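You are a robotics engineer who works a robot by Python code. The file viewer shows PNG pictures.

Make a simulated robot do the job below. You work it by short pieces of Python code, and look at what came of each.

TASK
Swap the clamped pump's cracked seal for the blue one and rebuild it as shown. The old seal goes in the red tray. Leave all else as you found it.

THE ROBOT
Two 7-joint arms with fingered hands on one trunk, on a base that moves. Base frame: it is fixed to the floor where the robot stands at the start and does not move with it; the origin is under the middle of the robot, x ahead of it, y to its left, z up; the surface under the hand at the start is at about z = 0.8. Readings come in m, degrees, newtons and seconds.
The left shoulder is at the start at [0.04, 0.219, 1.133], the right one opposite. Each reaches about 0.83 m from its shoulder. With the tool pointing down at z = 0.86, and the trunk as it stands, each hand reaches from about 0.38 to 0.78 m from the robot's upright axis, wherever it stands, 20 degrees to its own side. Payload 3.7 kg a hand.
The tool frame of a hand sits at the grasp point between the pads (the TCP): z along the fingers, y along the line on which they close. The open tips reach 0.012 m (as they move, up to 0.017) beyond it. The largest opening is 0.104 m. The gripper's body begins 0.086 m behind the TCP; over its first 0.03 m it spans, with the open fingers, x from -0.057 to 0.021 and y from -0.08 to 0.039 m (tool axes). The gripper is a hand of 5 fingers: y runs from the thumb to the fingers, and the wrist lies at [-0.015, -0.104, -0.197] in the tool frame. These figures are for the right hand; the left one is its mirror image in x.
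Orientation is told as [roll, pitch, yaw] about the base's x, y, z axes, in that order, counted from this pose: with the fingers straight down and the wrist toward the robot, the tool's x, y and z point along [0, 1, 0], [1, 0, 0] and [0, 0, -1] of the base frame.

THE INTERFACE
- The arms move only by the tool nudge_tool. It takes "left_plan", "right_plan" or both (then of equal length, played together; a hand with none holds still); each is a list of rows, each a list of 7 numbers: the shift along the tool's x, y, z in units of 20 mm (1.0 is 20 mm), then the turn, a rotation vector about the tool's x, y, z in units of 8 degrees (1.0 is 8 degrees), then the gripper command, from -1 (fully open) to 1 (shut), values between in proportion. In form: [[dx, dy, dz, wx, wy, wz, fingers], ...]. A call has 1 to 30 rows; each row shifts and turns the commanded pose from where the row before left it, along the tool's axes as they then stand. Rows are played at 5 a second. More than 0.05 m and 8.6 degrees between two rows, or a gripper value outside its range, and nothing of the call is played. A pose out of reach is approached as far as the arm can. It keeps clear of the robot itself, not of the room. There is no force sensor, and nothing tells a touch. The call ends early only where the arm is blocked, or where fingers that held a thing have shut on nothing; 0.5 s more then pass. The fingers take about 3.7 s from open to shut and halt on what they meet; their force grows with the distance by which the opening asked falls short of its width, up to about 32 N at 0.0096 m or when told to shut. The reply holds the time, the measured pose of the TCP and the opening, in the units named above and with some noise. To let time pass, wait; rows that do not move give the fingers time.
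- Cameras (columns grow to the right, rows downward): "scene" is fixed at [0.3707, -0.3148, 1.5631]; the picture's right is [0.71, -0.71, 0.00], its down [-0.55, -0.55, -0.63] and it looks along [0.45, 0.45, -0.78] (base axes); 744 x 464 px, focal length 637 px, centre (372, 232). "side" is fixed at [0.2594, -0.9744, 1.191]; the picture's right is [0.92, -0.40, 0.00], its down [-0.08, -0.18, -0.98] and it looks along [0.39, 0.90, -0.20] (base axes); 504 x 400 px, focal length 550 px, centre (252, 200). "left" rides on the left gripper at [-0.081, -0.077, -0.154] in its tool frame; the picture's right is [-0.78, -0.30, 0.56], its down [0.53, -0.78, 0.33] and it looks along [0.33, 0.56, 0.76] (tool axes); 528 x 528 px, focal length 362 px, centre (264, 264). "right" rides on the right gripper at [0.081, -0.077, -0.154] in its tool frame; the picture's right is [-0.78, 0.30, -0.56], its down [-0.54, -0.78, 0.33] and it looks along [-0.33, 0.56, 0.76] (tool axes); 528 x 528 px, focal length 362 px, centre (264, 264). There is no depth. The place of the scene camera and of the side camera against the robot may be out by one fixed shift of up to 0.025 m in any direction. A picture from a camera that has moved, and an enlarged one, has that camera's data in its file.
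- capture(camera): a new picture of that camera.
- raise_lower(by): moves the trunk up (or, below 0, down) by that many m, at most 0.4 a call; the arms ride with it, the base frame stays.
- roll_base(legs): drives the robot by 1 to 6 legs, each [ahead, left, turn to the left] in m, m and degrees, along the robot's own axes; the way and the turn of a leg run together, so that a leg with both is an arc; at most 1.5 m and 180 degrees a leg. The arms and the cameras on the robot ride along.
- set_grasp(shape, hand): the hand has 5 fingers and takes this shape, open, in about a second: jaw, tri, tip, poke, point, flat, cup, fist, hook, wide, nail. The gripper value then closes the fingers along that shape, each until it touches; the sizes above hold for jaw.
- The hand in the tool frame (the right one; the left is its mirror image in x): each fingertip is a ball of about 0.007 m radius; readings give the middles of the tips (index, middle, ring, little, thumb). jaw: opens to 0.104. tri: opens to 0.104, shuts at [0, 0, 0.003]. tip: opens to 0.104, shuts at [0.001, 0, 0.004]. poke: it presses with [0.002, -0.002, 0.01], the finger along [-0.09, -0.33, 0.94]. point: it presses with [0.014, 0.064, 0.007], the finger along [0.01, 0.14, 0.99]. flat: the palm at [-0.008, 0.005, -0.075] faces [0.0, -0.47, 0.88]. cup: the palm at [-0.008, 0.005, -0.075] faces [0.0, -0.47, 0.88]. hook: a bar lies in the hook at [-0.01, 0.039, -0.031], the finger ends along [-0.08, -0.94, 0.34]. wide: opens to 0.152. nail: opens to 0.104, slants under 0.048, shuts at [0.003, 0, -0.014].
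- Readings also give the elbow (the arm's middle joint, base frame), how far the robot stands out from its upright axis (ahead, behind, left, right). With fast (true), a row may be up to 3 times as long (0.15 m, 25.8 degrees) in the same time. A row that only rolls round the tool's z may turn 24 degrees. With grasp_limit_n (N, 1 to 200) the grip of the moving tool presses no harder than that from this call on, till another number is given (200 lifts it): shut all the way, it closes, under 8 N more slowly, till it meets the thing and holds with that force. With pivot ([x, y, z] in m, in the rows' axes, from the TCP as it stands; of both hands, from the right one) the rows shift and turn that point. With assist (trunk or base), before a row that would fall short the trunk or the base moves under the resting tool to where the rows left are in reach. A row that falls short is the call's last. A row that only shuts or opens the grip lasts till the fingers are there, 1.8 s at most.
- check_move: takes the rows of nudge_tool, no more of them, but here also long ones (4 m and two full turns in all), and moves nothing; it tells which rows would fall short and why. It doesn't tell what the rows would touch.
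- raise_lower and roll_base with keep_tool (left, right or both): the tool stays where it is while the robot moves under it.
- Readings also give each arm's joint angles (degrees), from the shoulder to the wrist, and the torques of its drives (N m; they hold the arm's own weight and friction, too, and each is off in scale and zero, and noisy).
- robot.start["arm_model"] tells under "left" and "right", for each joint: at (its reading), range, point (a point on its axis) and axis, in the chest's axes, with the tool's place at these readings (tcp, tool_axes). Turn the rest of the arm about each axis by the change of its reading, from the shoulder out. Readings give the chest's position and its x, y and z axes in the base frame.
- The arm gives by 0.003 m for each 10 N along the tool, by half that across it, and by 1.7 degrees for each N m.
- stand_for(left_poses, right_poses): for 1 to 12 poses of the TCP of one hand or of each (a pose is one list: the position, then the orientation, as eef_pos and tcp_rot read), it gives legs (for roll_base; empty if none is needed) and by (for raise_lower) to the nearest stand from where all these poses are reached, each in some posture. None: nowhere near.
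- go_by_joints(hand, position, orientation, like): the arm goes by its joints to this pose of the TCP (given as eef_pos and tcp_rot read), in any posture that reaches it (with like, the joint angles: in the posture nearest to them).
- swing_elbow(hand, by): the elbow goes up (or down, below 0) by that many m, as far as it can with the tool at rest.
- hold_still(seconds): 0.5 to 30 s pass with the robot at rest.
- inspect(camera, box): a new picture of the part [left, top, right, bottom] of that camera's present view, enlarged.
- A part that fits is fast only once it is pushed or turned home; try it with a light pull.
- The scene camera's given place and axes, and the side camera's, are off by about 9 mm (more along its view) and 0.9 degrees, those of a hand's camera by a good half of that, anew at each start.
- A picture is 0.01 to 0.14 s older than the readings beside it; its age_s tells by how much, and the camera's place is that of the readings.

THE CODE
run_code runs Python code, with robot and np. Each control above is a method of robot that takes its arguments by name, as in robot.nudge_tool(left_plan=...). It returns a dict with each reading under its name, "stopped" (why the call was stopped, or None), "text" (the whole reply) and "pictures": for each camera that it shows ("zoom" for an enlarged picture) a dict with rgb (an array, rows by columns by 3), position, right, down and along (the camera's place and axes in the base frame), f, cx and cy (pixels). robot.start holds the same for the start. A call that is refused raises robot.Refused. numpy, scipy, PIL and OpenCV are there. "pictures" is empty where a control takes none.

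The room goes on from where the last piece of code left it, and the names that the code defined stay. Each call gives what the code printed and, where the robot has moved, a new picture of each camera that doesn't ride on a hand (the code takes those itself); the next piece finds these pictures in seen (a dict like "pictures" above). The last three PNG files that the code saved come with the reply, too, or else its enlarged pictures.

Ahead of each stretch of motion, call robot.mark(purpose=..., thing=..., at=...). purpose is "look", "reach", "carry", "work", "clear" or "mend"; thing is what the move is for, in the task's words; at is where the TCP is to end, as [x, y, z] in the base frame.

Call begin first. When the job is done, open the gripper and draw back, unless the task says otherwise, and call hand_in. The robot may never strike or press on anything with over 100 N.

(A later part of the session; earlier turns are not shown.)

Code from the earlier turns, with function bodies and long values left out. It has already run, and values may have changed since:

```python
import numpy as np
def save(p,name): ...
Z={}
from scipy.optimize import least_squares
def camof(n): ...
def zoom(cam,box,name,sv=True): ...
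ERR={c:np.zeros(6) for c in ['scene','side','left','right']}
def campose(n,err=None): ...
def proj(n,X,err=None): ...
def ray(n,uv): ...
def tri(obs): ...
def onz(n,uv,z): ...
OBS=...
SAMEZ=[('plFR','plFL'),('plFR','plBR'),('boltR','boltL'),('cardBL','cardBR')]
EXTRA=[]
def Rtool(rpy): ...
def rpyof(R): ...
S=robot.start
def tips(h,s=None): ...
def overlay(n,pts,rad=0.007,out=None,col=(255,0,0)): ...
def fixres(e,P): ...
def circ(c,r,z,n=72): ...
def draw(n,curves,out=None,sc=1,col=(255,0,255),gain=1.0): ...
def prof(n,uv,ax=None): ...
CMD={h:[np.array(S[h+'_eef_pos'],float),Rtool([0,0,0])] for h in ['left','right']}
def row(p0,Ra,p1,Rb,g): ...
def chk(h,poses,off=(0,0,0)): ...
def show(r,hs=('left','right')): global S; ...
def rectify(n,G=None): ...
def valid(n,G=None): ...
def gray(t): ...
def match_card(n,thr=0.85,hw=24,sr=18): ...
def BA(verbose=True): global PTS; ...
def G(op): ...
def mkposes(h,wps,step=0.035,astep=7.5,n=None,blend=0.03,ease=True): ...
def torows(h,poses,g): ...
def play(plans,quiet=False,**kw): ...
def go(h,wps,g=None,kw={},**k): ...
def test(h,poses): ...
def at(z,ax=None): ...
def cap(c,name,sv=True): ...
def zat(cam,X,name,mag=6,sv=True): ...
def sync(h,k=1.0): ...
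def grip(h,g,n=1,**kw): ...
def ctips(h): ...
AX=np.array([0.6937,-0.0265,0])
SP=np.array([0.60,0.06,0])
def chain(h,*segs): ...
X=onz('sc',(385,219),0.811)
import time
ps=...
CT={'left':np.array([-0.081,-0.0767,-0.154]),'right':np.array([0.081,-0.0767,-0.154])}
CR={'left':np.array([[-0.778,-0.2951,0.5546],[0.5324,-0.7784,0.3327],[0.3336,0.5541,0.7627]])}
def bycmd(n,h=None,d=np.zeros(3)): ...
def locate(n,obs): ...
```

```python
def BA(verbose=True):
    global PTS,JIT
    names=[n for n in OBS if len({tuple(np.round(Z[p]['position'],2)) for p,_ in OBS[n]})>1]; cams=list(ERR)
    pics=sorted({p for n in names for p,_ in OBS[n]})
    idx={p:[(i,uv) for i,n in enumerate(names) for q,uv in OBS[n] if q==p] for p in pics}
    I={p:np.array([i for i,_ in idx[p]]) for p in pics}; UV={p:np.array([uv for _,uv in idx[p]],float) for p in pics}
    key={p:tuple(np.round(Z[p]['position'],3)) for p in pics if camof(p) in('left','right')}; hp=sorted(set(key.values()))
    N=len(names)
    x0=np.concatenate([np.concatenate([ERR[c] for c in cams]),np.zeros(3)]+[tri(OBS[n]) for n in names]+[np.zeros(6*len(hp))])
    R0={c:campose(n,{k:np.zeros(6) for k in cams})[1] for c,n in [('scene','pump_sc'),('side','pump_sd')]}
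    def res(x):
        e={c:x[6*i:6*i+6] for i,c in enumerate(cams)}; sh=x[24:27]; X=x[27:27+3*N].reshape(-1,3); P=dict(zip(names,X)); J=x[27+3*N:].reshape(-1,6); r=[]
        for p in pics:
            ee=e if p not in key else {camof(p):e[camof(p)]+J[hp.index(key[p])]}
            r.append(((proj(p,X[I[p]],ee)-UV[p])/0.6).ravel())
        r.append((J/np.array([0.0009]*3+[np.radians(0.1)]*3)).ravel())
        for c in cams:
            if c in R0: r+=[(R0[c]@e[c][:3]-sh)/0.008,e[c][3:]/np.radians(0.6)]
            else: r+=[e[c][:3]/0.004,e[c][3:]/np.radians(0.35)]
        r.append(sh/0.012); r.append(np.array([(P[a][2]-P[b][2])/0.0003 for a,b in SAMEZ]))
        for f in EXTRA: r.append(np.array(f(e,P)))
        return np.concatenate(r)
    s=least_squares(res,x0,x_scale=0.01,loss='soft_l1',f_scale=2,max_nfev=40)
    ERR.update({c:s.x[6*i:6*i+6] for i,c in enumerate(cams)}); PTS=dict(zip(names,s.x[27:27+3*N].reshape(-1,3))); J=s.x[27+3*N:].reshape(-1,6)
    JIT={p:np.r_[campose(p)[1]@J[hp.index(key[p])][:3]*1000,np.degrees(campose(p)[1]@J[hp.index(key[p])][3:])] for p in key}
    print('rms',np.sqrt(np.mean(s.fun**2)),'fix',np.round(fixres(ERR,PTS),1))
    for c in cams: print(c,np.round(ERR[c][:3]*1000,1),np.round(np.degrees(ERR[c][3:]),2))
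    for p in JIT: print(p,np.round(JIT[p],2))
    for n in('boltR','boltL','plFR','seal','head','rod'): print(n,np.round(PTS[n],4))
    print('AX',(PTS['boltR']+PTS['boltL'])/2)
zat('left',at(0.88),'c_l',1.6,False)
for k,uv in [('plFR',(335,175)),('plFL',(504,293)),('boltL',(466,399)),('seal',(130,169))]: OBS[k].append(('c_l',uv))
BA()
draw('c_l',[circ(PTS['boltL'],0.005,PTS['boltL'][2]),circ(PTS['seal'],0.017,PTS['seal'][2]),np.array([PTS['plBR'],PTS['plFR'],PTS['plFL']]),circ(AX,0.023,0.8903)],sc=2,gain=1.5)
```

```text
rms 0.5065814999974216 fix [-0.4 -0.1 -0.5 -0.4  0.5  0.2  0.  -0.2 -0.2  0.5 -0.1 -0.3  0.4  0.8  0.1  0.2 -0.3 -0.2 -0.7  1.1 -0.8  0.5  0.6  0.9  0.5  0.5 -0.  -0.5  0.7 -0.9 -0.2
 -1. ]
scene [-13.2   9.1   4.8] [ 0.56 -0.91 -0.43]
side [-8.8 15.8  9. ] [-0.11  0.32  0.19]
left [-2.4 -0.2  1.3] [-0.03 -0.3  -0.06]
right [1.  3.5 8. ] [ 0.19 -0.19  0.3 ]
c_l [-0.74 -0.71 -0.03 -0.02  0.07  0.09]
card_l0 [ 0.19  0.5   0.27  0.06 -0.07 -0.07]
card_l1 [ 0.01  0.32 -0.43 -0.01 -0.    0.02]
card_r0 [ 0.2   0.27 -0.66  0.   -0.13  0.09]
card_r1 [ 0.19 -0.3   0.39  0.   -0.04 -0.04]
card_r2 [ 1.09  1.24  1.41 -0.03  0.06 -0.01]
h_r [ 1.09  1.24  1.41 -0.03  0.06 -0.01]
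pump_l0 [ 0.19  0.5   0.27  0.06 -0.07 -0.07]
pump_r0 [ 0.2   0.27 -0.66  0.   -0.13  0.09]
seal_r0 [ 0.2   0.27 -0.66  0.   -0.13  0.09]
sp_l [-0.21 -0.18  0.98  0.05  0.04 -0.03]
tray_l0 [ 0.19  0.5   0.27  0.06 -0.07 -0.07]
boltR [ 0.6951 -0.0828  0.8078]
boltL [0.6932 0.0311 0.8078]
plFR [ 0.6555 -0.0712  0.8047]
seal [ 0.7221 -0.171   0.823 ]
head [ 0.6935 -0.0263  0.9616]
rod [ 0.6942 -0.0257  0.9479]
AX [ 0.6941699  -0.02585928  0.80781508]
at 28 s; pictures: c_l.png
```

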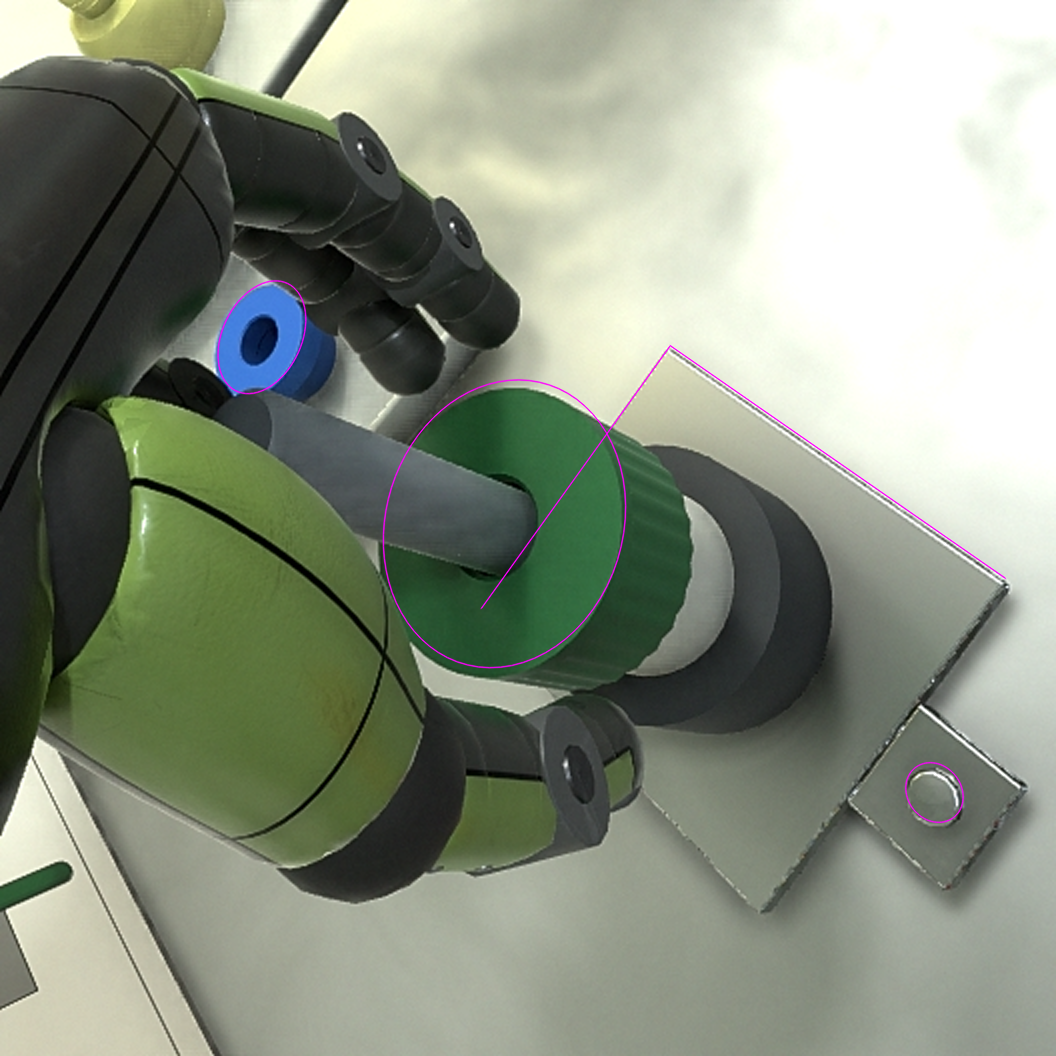

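```python
AX=np.array([0.6942,-0.0259,0]); CMD['left'][0]+=np.array([-0.0014,-0.0017,-0.0003])
go('left',[(at(0.881),-115)],G(0.054),n=2)
grip('left',1.0)
def circle3(h='left'):
    T=np.array(S[h+'_fingertips'])[[0,1,4],:2]; A=2*(T[1:]-T[0]); b=(T[1:]**2).sum(1)-(T[0]**2).sum(); c=np.linalg.solve(A,b); return np.round(c*1000,1),round(np.linalg.norm(T[0]-c)*1000,1)
print(circle3())
zat('left',at(0.875),'c_l1',2.5); zat('side',at(0.87),'c_sd1',6)
```

```text
t 29.1 stopped None chest [0.1509, -0.0399, 1.1312]
left [0.6941, -0.0257, 0.8817] [0.0, -0.1, -114.9] open 0.0514 dev mm [-0.1  0.2  0.7]
  tips [[-0.0086, 0.0331, 0.0035], [0.0085, 0.0342, 0.0038], [0.0252, -0.0063, -0.0554], [0.0367, -0.0076, -0.0622], [-0.0013, -0.0328, 0.0027]]
  q [76.0, 8.8, -67.1, 46.5, 102.3, -88.6, -80.1] tau [16.97, -0.98, 5.65, 4.69, 0.59, 0.4, -0.14]
{"left joints allow a turn about the tool's z of": [20.0, -220.0]}
t 30.6 stopped None chest [0.1506, -0.0398, 1.1312]
left [0.6953, -0.0245, 0.8806] [-0.2, 0.0, -114.9] open 0.0338 dev mm [ 1.1  1.4 -0.4]
  tips [[-0.0097, 0.0255, 0.005], [0.0104, 0.0277, 0.0041], [0.0244, -0.0072, -0.0613], [0.0356, -0.0085, -0.0677], [-0.0012, -0.0251, 0.0023]]
  q [76.0, 8.9, -67.1, 46.5, 102.3, -88.6, -80.1] tau [18.09, -2.24, 5.75, 4.24, 0.68, 0.53, -0.21]
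{"left joints allow a turn about the tool's z of": [20.0, -220.0]}
(array([3.1, 1.6]), np.float64(27.1))
at 31 s; pictures: scene, side, c_l1.png, c_sd1.png
```

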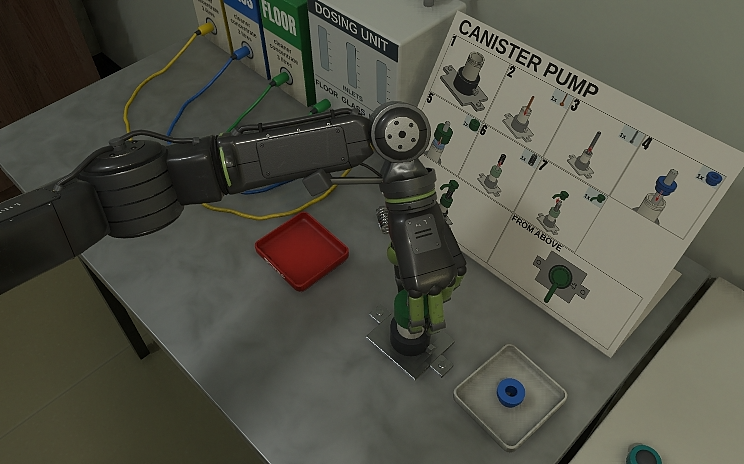

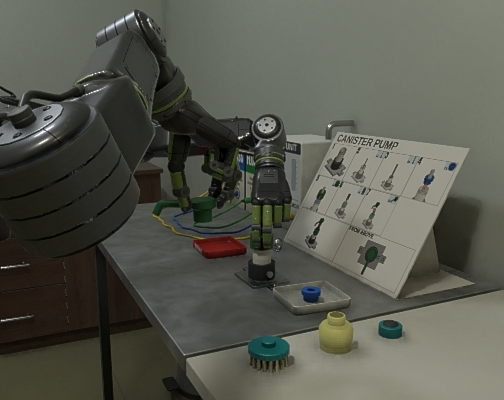

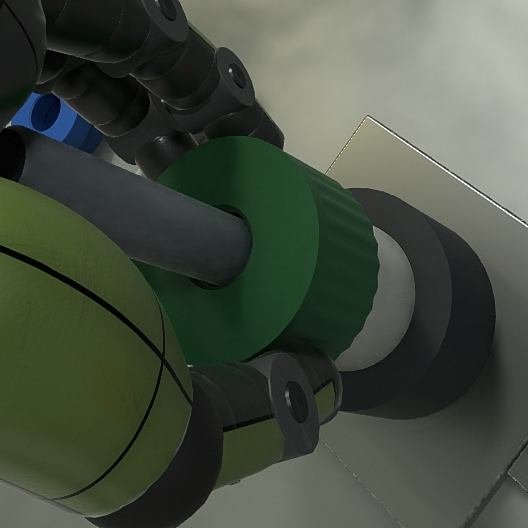

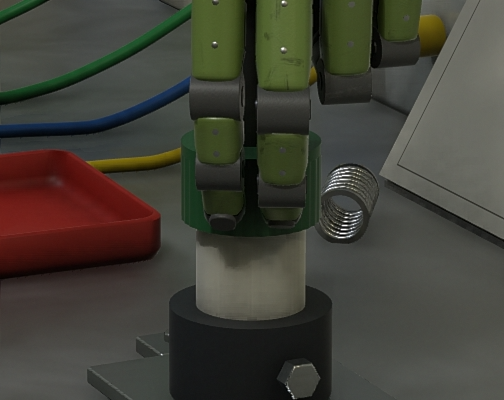

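```python
robot.mark(purpose='work',thing='collar',at=[0.694,-0.026,0.883])
go('left',[(at(0.8812),-88)],1.0,astep=7)
zat('left',at(0.875),'c_l2',2.5); zat('side',at(0.87),'c_sd2',6)
```

```text
t 32.3 stopped None chest [0.1504, -0.0398, 1.1314]
left [0.6956, -0.0265, 0.8814] [-0.3, -0.1, -88.5] open 0.0317 dev mm [ 1.4 -0.6  0.2]
  tips [[-0.0101, 0.0251, 0.0047], [0.01, 0.0253, 0.0025], [0.0261, -0.0037, -0.0663], [0.0372, -0.0062, -0.0713], [-0.0003, -0.026, 0.003]]
  q [73.7, 19.5, -70.4, 67.1, 97.3, -70.6, -47.8] tau [17.96, -0.24, 7.81, 4.09, 0.09, 1.26, -0.11]
{"left joints allow a turn about the tool's z of": [40.0, -190.0]}
at 32 s; pictures: scene, side, c_l2.png, c_sd2.png
```

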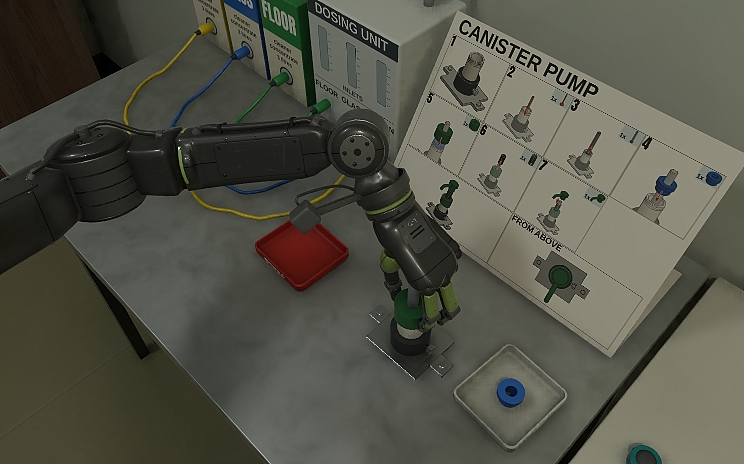

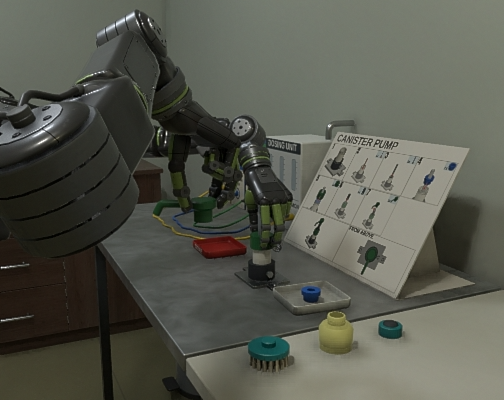

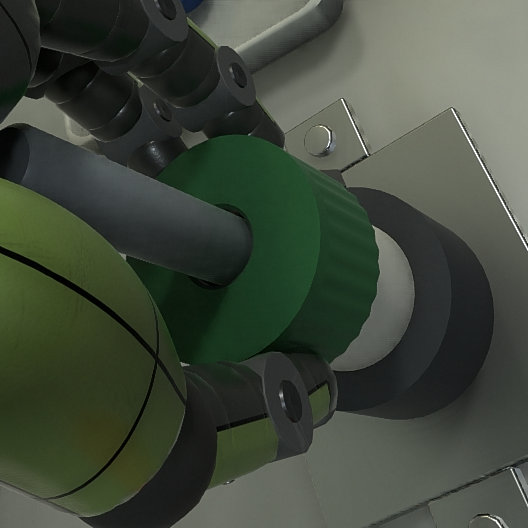

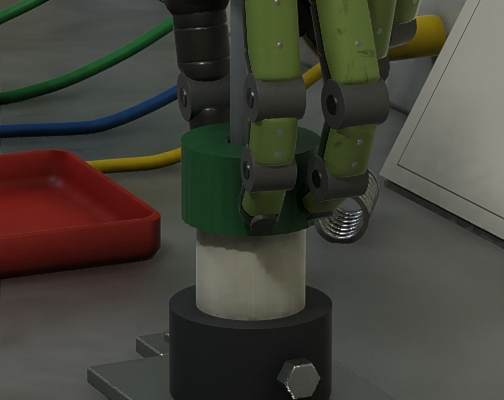

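```python
def torows(h,poses,g):
    p,R=CMD[h]; rows=[]
    for i,(q,Rb) in enumerate(poses):
        rows.append([round(float(v),7)+0.0 for v in row(p,R,q,Rb,g if np.isscalar(g) else g[i])]); p,R=q,Rb
    return rows
def spin(h,y1,dz=0.0,rate=16,p1=None):
    p0=CMD[h][0].copy(); y0=rpyof(CMD[h][1])[2]; s=np.sign(y1-y0); p1=p0+[0,0,dz] if p1 is None else np.array(p1); pm=(p0+p1)/2
    a,b=y0+s*8,y1-s*8; n=int(np.ceil(abs(b-a)/rate))
    return [(pm,Rtool([0,0,y])) for y in np.linspace(a,b,n+1)]+[(p1,Rtool([0,0,y1]))]
ps=spin('left',85,0.0014); print(len(ps),test('left',ps))
play({'left':(ps,1.0)})
zat('left',at(0.875),'c_l3',2.5); zat('side',at(0.87),'c_sd3',6)
```

```text
12 every row is in reach
t 35.1 stopped None chest [0.1506, -0.0417, 1.1319]
left [0.6947, -0.0262, 0.8832] [-0.2, 0.0, 84.8] open 0.0316 dev mm [ 0.5 -0.3  0.6]
  tips [[-0.0085, 0.0238, 0.0047], [0.0089, 0.025, 0.0036], [0.0261, -0.0037, -0.0663], [0.0372, -0.0062, -0.0713], [0.0018, -0.0273, 0.0032]]
  q [84.2, -8.9, -90.6, 49.3, 61.7, -115.3, 138.4] tau [18.44, 1.17, 4.6, 1.78, -2.07, -0.47, 0.12]
{"left joints allow a turn about the tool's z of": [220.0, -20.0]}
at 35 s; pictures: scene, side, c_l3.png, c_sd3.png
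```

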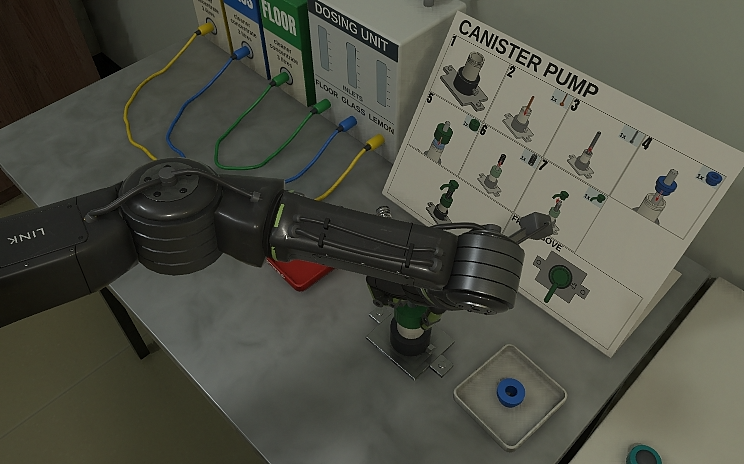

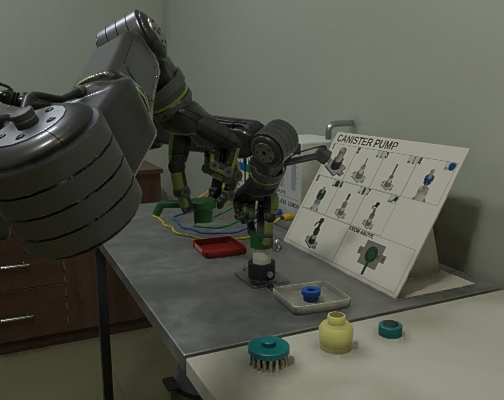

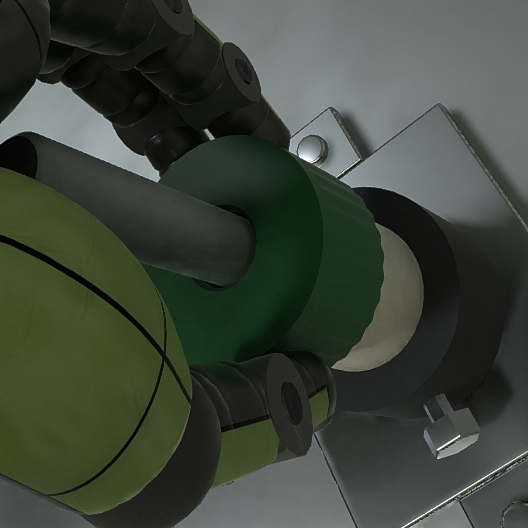

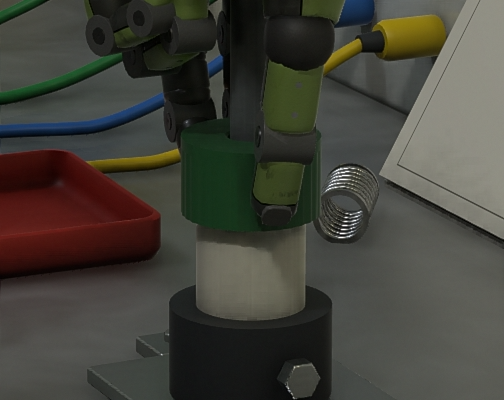

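```python
def colz(n,cols=(205,245)):
    im=Z[n]['rgb'].astype(float); out=[]
    for u in range(*cols):
        v0,v1=[int(proj(n,at(z)-0.023*np.array([0.417,0.909,0]))[1]) for z in (0.878,0.856)]
        c=im[v0:v1,u,0]; k=np.argmax(c[2:]-c[:-2])+1; lo,hi=c[max(k-4,0)],c[min(k+4,len(c)-1)]
        seg=c[k-3:k+4]; v=v0+k+4-np.sum((seg-lo)/(hi-lo))
        o,d=ray(n,(u+.5,v)); w=o[:2]-AX[:2]; A=d[:2]@d[:2]; B=w@d[:2]; t=(-B-np.sqrt(B*B-A*(w@w-0.0228**2)))/A
        out.append((o+t*d)[2])
    return round(float(np.median(out)),5)
print([colz(n,(203,215)) for n in ['c_sd1','c_sd2','c_sd3']],[colz(n) for n in ['top_sd','c_sd2','c_sd3']])
grip('left',G(0.056),quiet=True)
play({'left':(spin('left',-115,0.0,rate=22),G(0.056))})
zat('side',at(0.87),'c_sd4',6); print(colz('c_sd4',(203,213)))
```

```text
[0.86006, 0.86017, 0.86157] [0.86005, 0.8602, 0.86184]
t 37.2 stopped None chest [0.1509, -0.042, 1.1319]
{"left joints allow a turn about the tool's z of": [220.0, -20.0]}
t 39.9 stopped None chest [0.1513, -0.0405, 1.1322]
left [0.6962, -0.0255, 0.8842] [0.1, -0.2, -115.0] open 0.0566 dev mm [2.  0.4 1.6]
  tips [[-0.0081, 0.0353, 0.0034], [0.0093, 0.0354, 0.0046], [0.0249, -0.0064, -0.0557], [0.0367, -0.0073, -0.0621], [-0.0004, -0.0365, 0.0031]]
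  q [80.8, 10.5, -79.3, 46.8, 114.0, -83.8, -81.7] tau [17.74, -1.81, 5.76, 3.7, 0.75, 0.23, -0.22]
{"left joints allow a turn about the tool's z of": [20.0, -220.0]}
0.86146
at 40 s; pictures: scene, side, c_sd4.png
```

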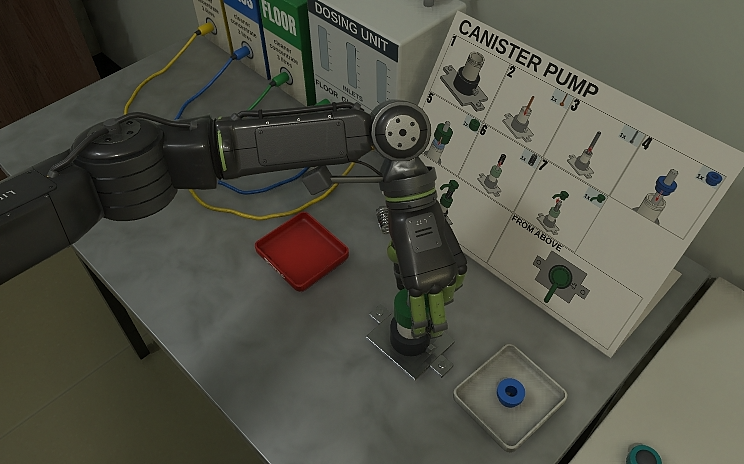

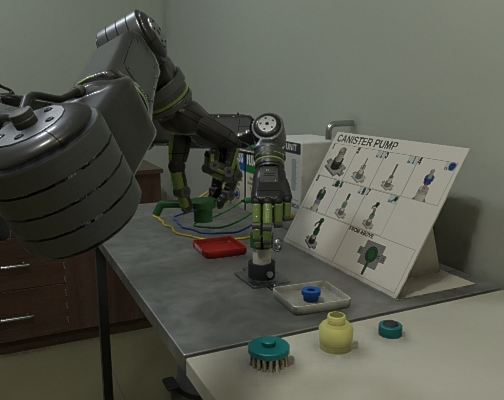

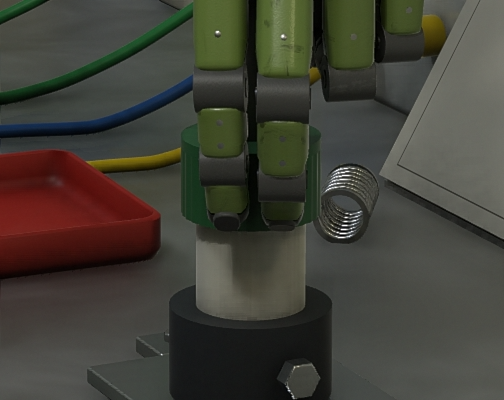

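```python
grip('left',1.0,quiet=True,grasp_limit_n=18)
play({'left':(spin('left',-15,0.003),1.0)})
zat('left',at(0.875),'c_l5',2.5); zat('side',at(0.87),'c_sd5',6); print(colz('c_sd5'))
```

```text
t 41.4 stopped None chest [0.1516, -0.0408, 1.1322]
{"left joints allow a turn about the tool's z of": [20.0, -220.0]}
t 43.5 stopped None chest [0.1509, -0.0403, 1.1315]
left [0.6946, -0.0244, 0.8853] [0.0, 0.0, -14.9] open 0.0351 dev mm [ 0.4  1.5 -0.3]
  tips [[-0.0087, 0.0258, 0.0038], [0.0091, 0.0251, 0.0036], [0.0249, -0.0051, -0.0663], [0.037, -0.0051, -0.071], [-0.0017, -0.027, 0.0026]]
  q [87.8, 23.4, -96.2, 95.3, 53.4, -65.2, 66.9] tau [17.93, -1.1, 9.88, 1.74, -1.44, 0.75, -0.05]
{"left joints allow a turn about the tool's z of": [120.0, -120.0]}
0.86279
at 44 s; pictures: scene, side, c_l5.png, c_sd5.png
```

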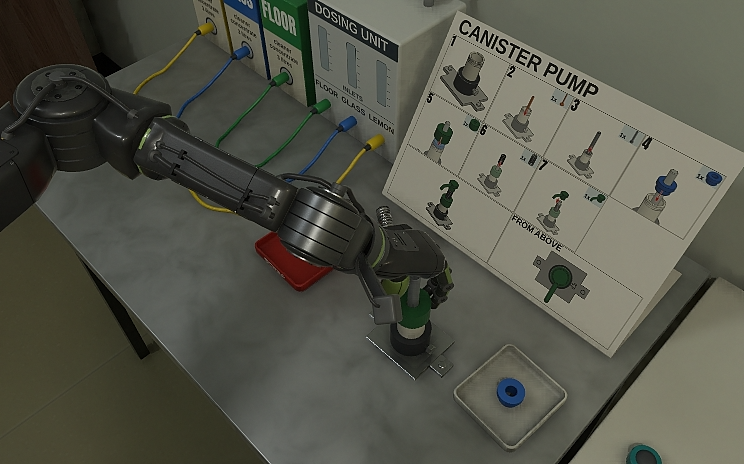

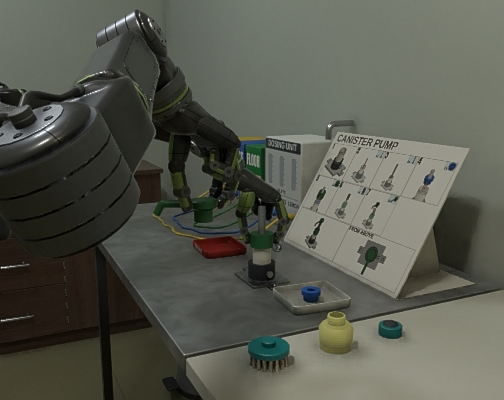

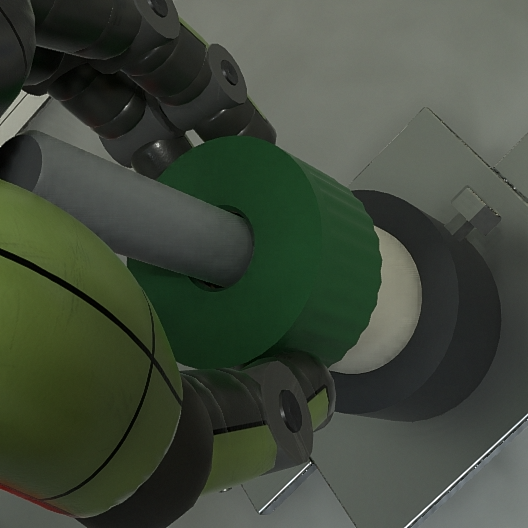

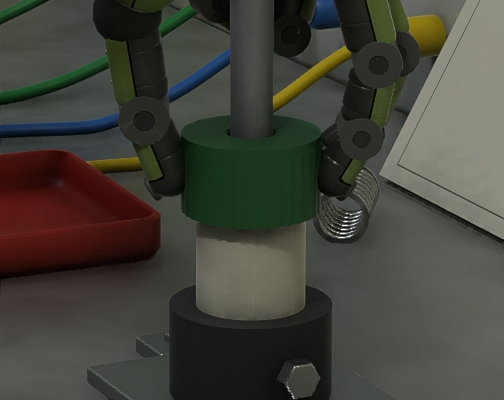

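```python
ps=spin('left',75,0.001); print(test('left',ps+[(at(0.9),Rtool([0,0,75])),(at(0.92),Rtool([0,0,75]))]))
play({'left':(ps,1.0)})
zat('left',at(0.875),'c_l6',2.5); zat('side',at(0.87),'c_sd6',6); print(colz('c_sd6'))
```

```text
every row is in reach
t 45.3 stopped None chest [0.1509, -0.0435, 1.1332]
left [0.6941, -0.026, 0.8855] [0.1, 0.2, 75.2] open 0.0344 dev mm [-0.1 -0.1 -1.1]
  tips [[-0.008, 0.0243, 0.0044], [0.0099, 0.0233, 0.0044], [0.0249, -0.0051, -0.0663], [0.037, -0.0051, -0.071], [0.0021, -0.0278, 0.0038]]
  q [85.2, -5.3, -92.1, 57.6, 61.1, -113.0, 133.8] tau [20.11, -0.72, 6.53, 1.67, -2.13, -0.19, 0.15]
{"left joints allow a turn about the tool's z of": [210.0, -30.0]}
0.86357
at 45 s; pictures: scene, side, c_l6.png, c_sd6.png
```

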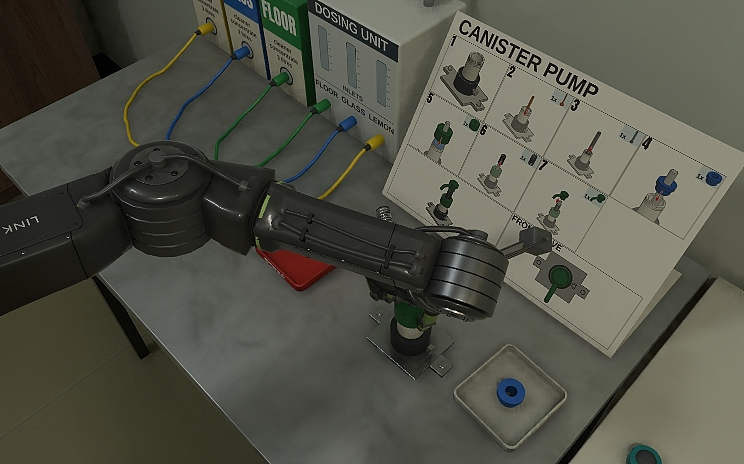

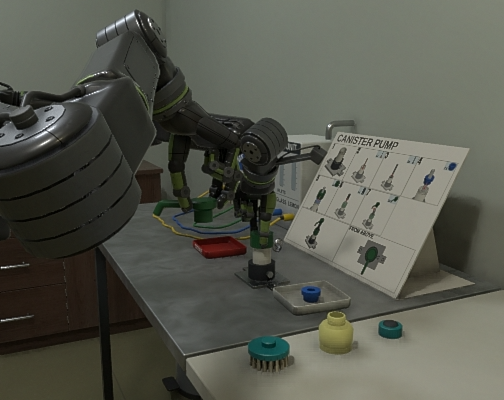

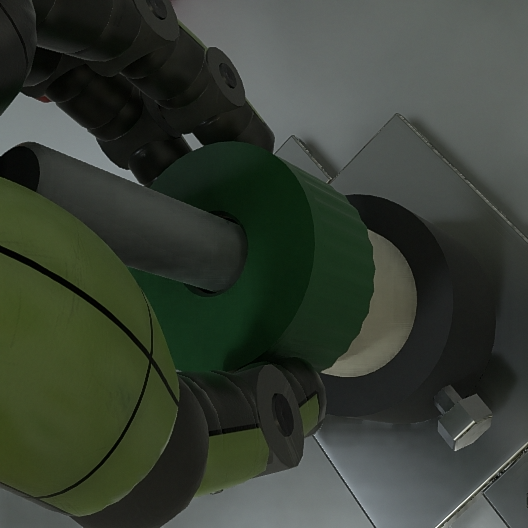

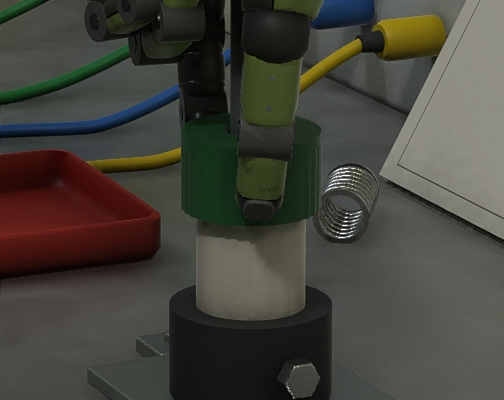

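```python
grip('left',G(0.056),quiet=True)
play({'left':(spin('left',-115,rate=22,p1=at(0.8835)),G(0.056))},quiet=True)
zat('side',at(0.87),'c_sd7',6,False); print(colz('c_sd7',(203,209)))
grip('left',1.0,quiet=True)
play({'left':(spin('left',-20,0.003),1.0)})
zat('left',at(0.875),'c_l8',2.5); zat('side',at(0.87),'c_sd8',6); print(colz('c_sd8'))
```

```text
t 46.6 stopped None chest [0.1512, -0.0433, 1.1333]
{"left joints allow a turn about the tool's z of": [210.0, -30.0]}
t 49.4 stopped None chest [0.152, -0.0408, 1.1328]
{"left joints allow a turn about the tool's z of": [20.0, -220.0]}
0.86322
t 50.9 stopped None chest [0.1524, -0.0416, 1.132]
{"left joints allow a turn about the tool's z of": [20.0, -220.0]}
t 52.7 stopped None chest [0.1507, -0.0412, 1.1316]
left [0.6939, -0.0249, 0.8858] [0.1, 0.2, -20.0] open 0.0365 dev mm [-0.3  1.  -0.7]
  tips [[-0.0087, 0.0273, 0.0034], [0.0095, 0.026, 0.0038], [0.0249, -0.0054, -0.0649], [0.037, -0.0064, -0.0708], [-0.0012, -0.0273, 0.003]]
  q [84.5, 24.7, -91.6, 95.1, 53.7, -64.6, 58.6] tau [18.74, -0.82, 10.78, 2.03, -1.93, 0.94, -0.08]
{"left joints allow a turn about the tool's z of": [110.0, -130.0]}
0.86437
at 53 s; pictures: scene, side, c_l8.png, c_sd8.png
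```

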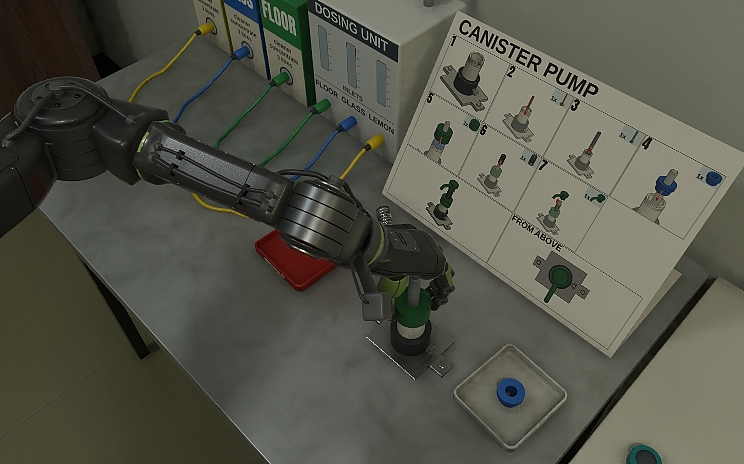

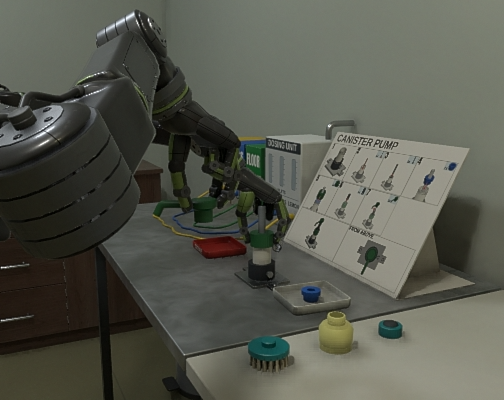

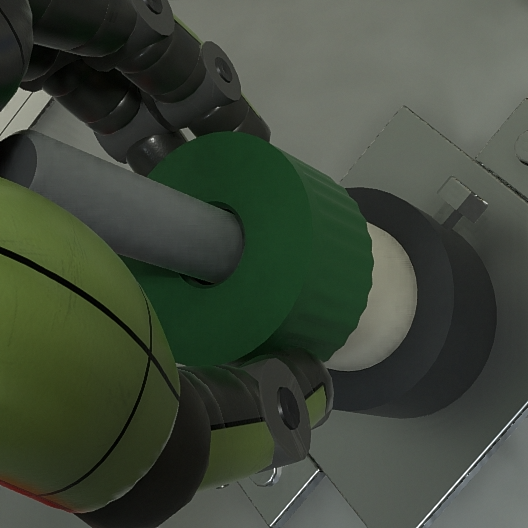

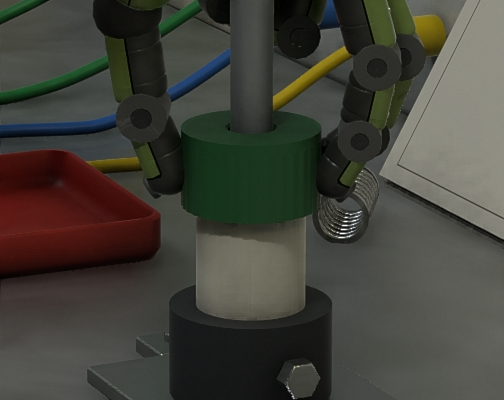

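```python
play({'left':(spin('left',70,0.0012),1.0)})
zat('left',at(0.875),'c_l9',2.5); zat('side',at(0.87),'c_sd9',6); print(colz('c_sd9'))
```

```text
t 54.5 stopped None chest [0.1509, -0.0423, 1.133]
left [0.6933, -0.0263, 0.8857] [-0.2, -0.2, 70.0] open 0.0356 dev mm [-0.9 -0.4 -2. ]
  tips [[-0.0097, 0.0259, 0.0037], [0.0093, 0.0253, 0.0043], [0.025, -0.0041, -0.0656], [0.037, -0.0064, -0.0708], [0.0017, -0.0276, 0.0034]]
  q [85.6, -3.6, -92.8, 61.9, 60.2, -111.5, 131.4] tau [20.85, 0.58, 6.31, 1.01, -2.75, -0.76, 0.17]
{"left joints allow a turn about the tool's z of": [200.0, -40.0]}
0.86529
at 55 s; pictures: scene, side, c_l9.png, c_sd9.png
```

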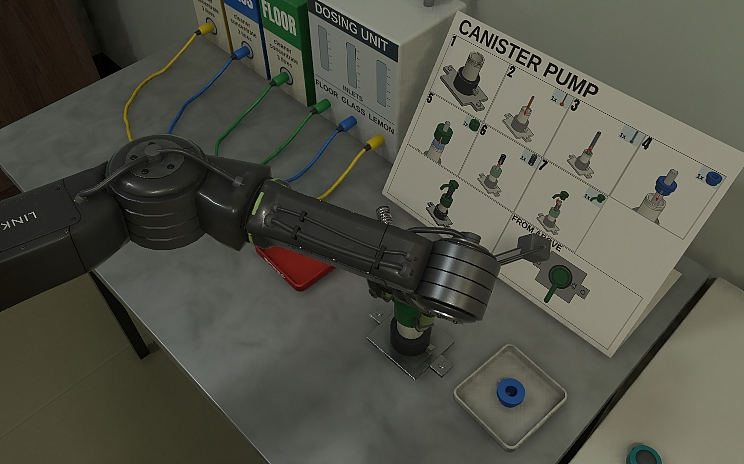

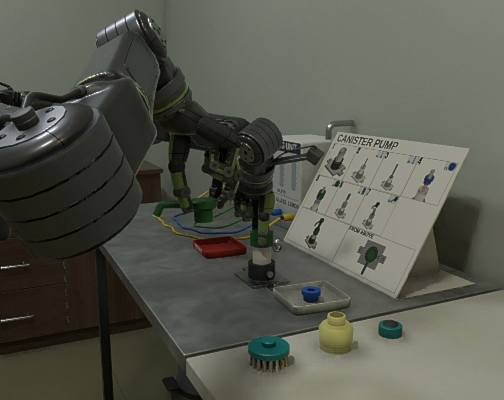

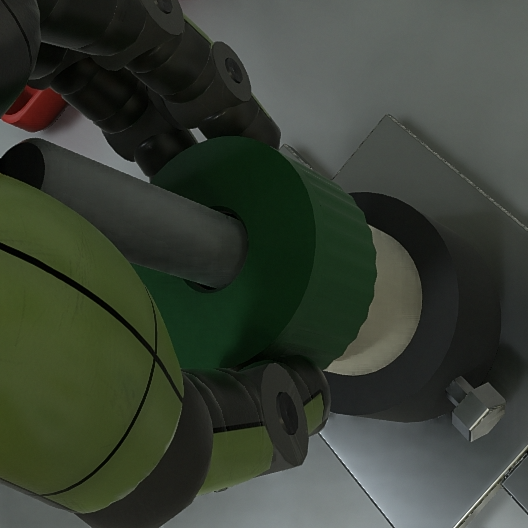

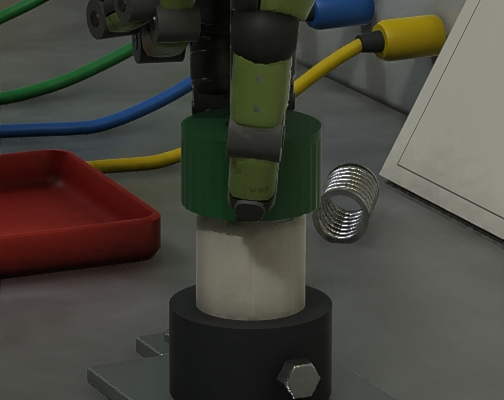

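```python
grip('left',G(0.056),quiet=True)
play({'left':(spin('left',-115,rate=22,p1=at(0.885)),G(0.056))},quiet=True)
zat('side',at(0.87),'c_sd10',6,False); print(colz('c_sd10',(203,209)))
grip('left',1.0,quiet=True)
play({'left':(spin('left',-25,0.003),1.0)})
zat('left',at(0.875),'c_l11',2.5); zat('side',at(0.87),'c_sd11',6); print(colz('c_sd11'))
```

```text
t 55.8 stopped None chest [0.1513, -0.042, 1.1326]
{"left joints allow a turn about the tool's z of": [200.0, -40.0]}
t 58.6 stopped None chest [0.1519, -0.0404, 1.1352]
{"left joints allow a turn about the tool's z of": [20.0, -220.0]}
0.86499
t 61.0 stopped None chest [0.152, -0.0408, 1.1352]
{"left joints allow a turn about the tool's z of": [20.0, -220.0]}
t 63.0 stopped None chest [0.1508, -0.0411, 1.1312]
left [0.6938, -0.0251, 0.8865] [-0.4, 0.0, -25.0] open 0.0366 dev mm [-0.4  0.8 -1.5]
  tips [[-0.0089, 0.0276, 0.004], [0.0082, 0.0271, 0.0047], [0.0249, -0.0048, -0.0656], [0.037, -0.0055, -0.071], [-0.0003, -0.0262, 0.0032]]
  q [88.0, 25.6, -96.0, 94.7, 58.3, -58.3, 54.6] tau [19.16, -0.03, 10.25, 0.41, -1.98, 0.95, -0.1]
{"left joints allow a turn about the tool's z of": [110.0, -130.0]}
0.86607
at 63 s; pictures: scene, side, c_l11.png, c_sd11.png
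```

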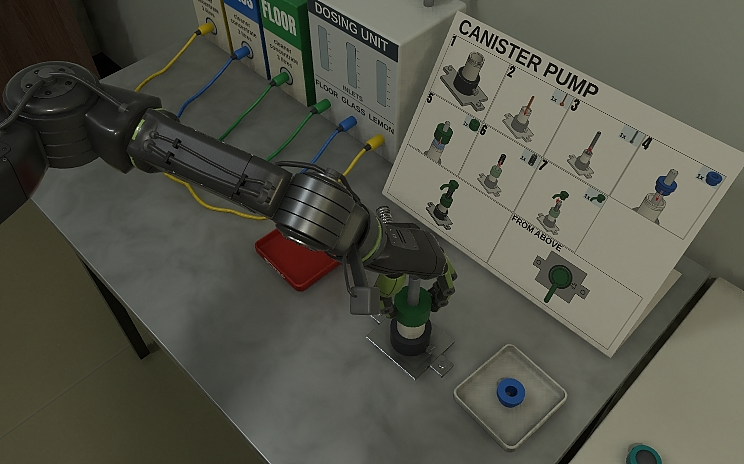

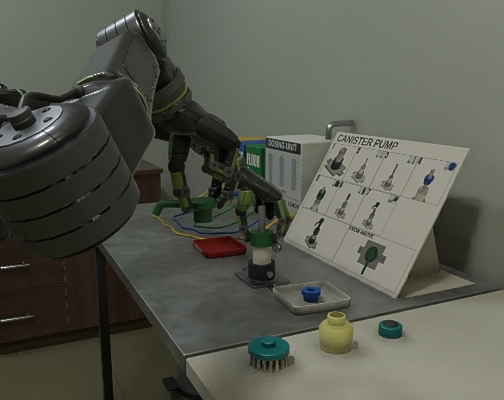

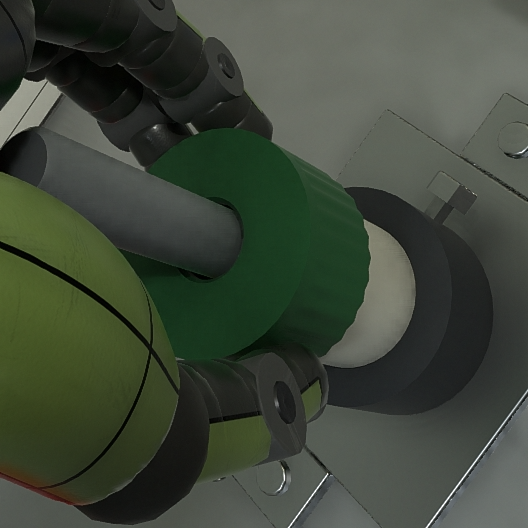

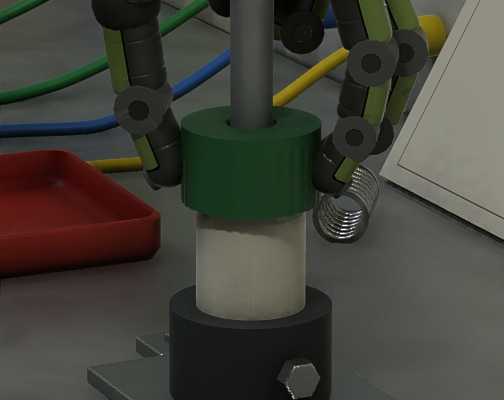

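```python
play({'left':(spin('left',65,0.0012),1.0)})
zat('left',at(0.875),'c_l12',2.5); zat('side',at(0.87),'c_sd12',6); print(colz('c_sd12',(203,222)))
```

```text
t 64.9 stopped None chest [0.152, -0.0422, 1.1328]
left [0.6944, -0.028, 0.8881] [-0.1, 0.2, 64.9] open 0.036 dev mm [ 0.2 -2.1 -1.1]
  tips [[-0.0093, 0.0263, 0.0039], [0.0082, 0.0271, 0.0047], [0.0249, -0.0048, -0.0656], [0.037, -0.0055, -0.071], [0.0018, -0.0274, 0.0031]]
  q [87.0, -1.9, -94.4, 65.7, 61.0, -109.1, 129.0] tau [20.45, 1.85, 6.95, 0.51, -2.48, -0.59, 0.13]
{"left joints allow a turn about the tool's z of": [200.0, -40.0]}
0.86666
at 65 s; pictures: scene, side, c_l12.png, c_sd12.png
```

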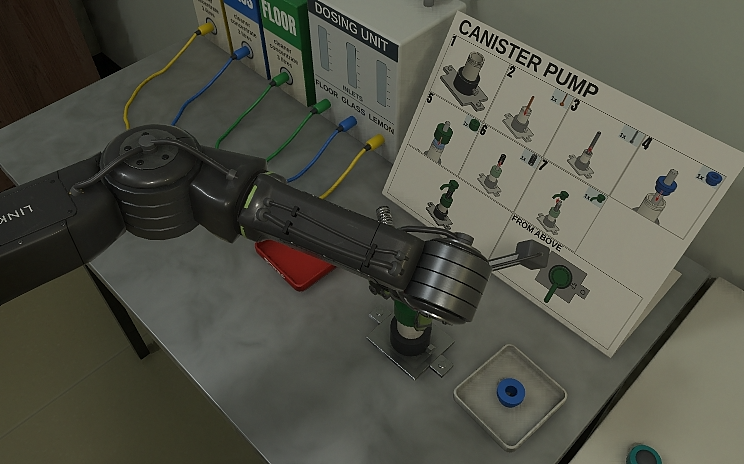

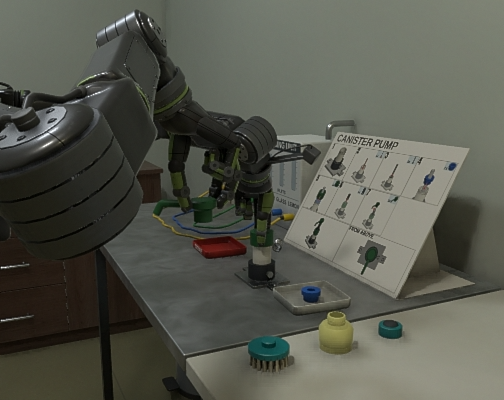

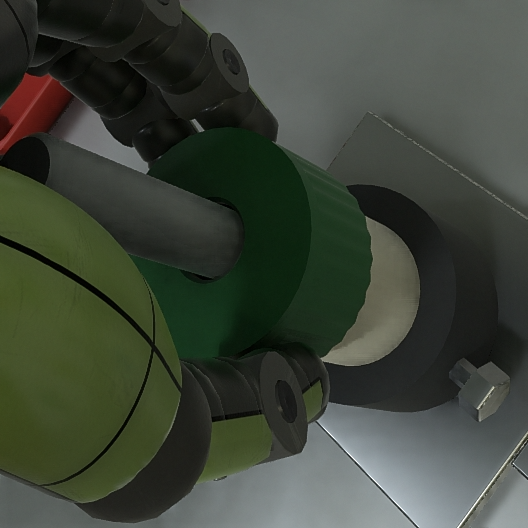

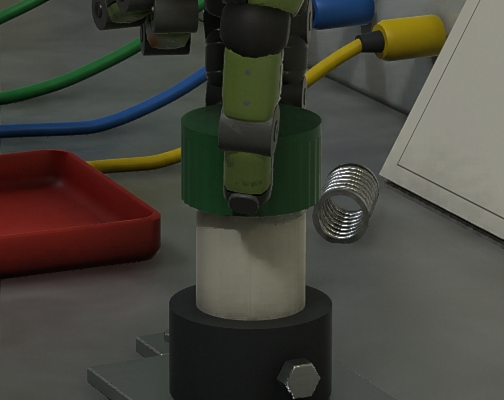

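```python
go('left',[(CMD['left'][0]+[0,0,0.002],84)],1.0,n=3,ease=False)
zat('left',at(0.875),'c_l13',2.5); zat('side',at(0.87),'c_sd13',6); print(colz('c_sd13',(203,232)))
```

```text
t 66.1 stopped None chest [0.1522, -0.0426, 1.1328]
left [0.6942, -0.0271, 0.8889] [-0.1, 0.5, 83.8] open 0.0357 dev mm [ 0.  -1.2 -2.3]
  tips [[-0.0093, 0.0263, 0.0039], [0.0082, 0.0271, 0.0047], [0.0249, -0.0048, -0.0656], [0.037, -0.0055, -0.071], [0.0018, -0.0274, 0.0031]]
  q [85.2, -8.3, -91.0, 50.6, 63.1, -115.2, 138.1] tau [21.79, 1.98, 5.32, 1.31, -2.7, -1.01, 0.18]
{"left joints allow a turn about the tool's z of": [220.0, -20.0]}
0.86689
at 66 s; pictures: scene, side, c_l13.png, c_sd13.png
```

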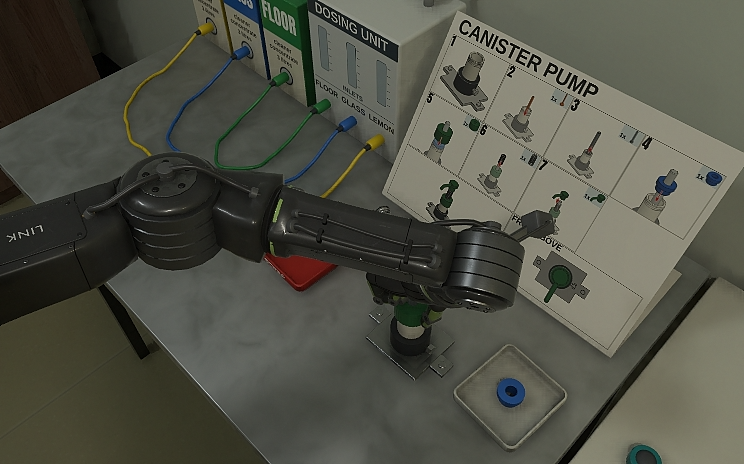

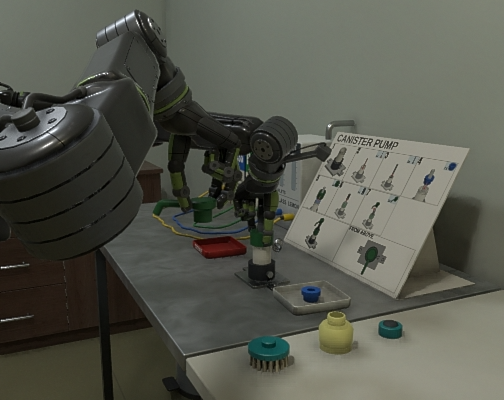

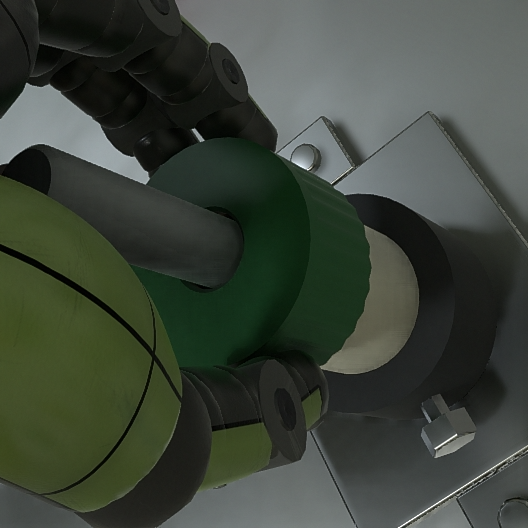

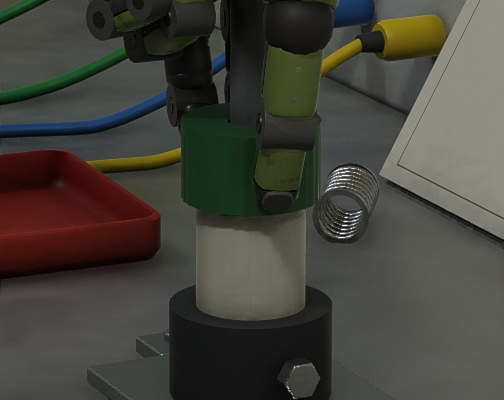

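```python
play({'left':([(at(0.8885),CMD['left'][1])],G(0.056))},quiet=True) if False else None
grip('left',G(0.056),quiet=True)
play({'left':(spin('left',-115,rate=22,p1=at(0.8865)),G(0.056))},quiet=True)
zat('side',at(0.87),'c_sd14',6,False); print(colz('c_sd14',(203,209)))
grip('left',1.0,quiet=True)
play({'left':(spin('left',-15,0.0035),1.0)})
zat('left',at(0.875),'c_l15',2.5); zat('side',at(0.87),'c_sd15',6); print(colz('c_sd15'))
```

```text
t 67.4 stopped None chest [0.1523, -0.0418, 1.1328]
{"left joints allow a turn about the tool's z of": [220.0, -20.0]}
t 70.2 stopped None chest [0.1503, -0.0412, 1.1335]
{"left joints allow a turn about the tool's z of": [20.0, -220.0]}
0.86647
t 71.9 stopped None chest [0.1504, -0.041, 1.1335]
{"left joints allow a turn about the tool's z of": [20.0, -220.0]}
t 74.1 stopped None chest [0.1506, -0.04, 1.1309]
left [0.6937, -0.0252, 0.8887] [-0.1, 0.1, -15.0] open 0.0361 dev mm [-0.5  0.7 -1.3]
  tips [[-0.0092, 0.0266, 0.0038], [0.0091, 0.0254, 0.0043], [0.0252, -0.0048, -0.0657], [0.0382, -0.0056, -0.0707], [-0.0001, -0.0279, 0.0027]]
  q [89.6, 23.3, -97.7, 95.5, 54.9, -64.2, 67.3] tau [19.4, -0.47, 10.39, 0.92, -2.24, 0.89, -0.08]
{"left joints allow a turn about the tool's z of": [120.0, -120.0]}
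0.86798
at 74 s; pictures: scene, side, c_l15.png, c_sd15.png
```

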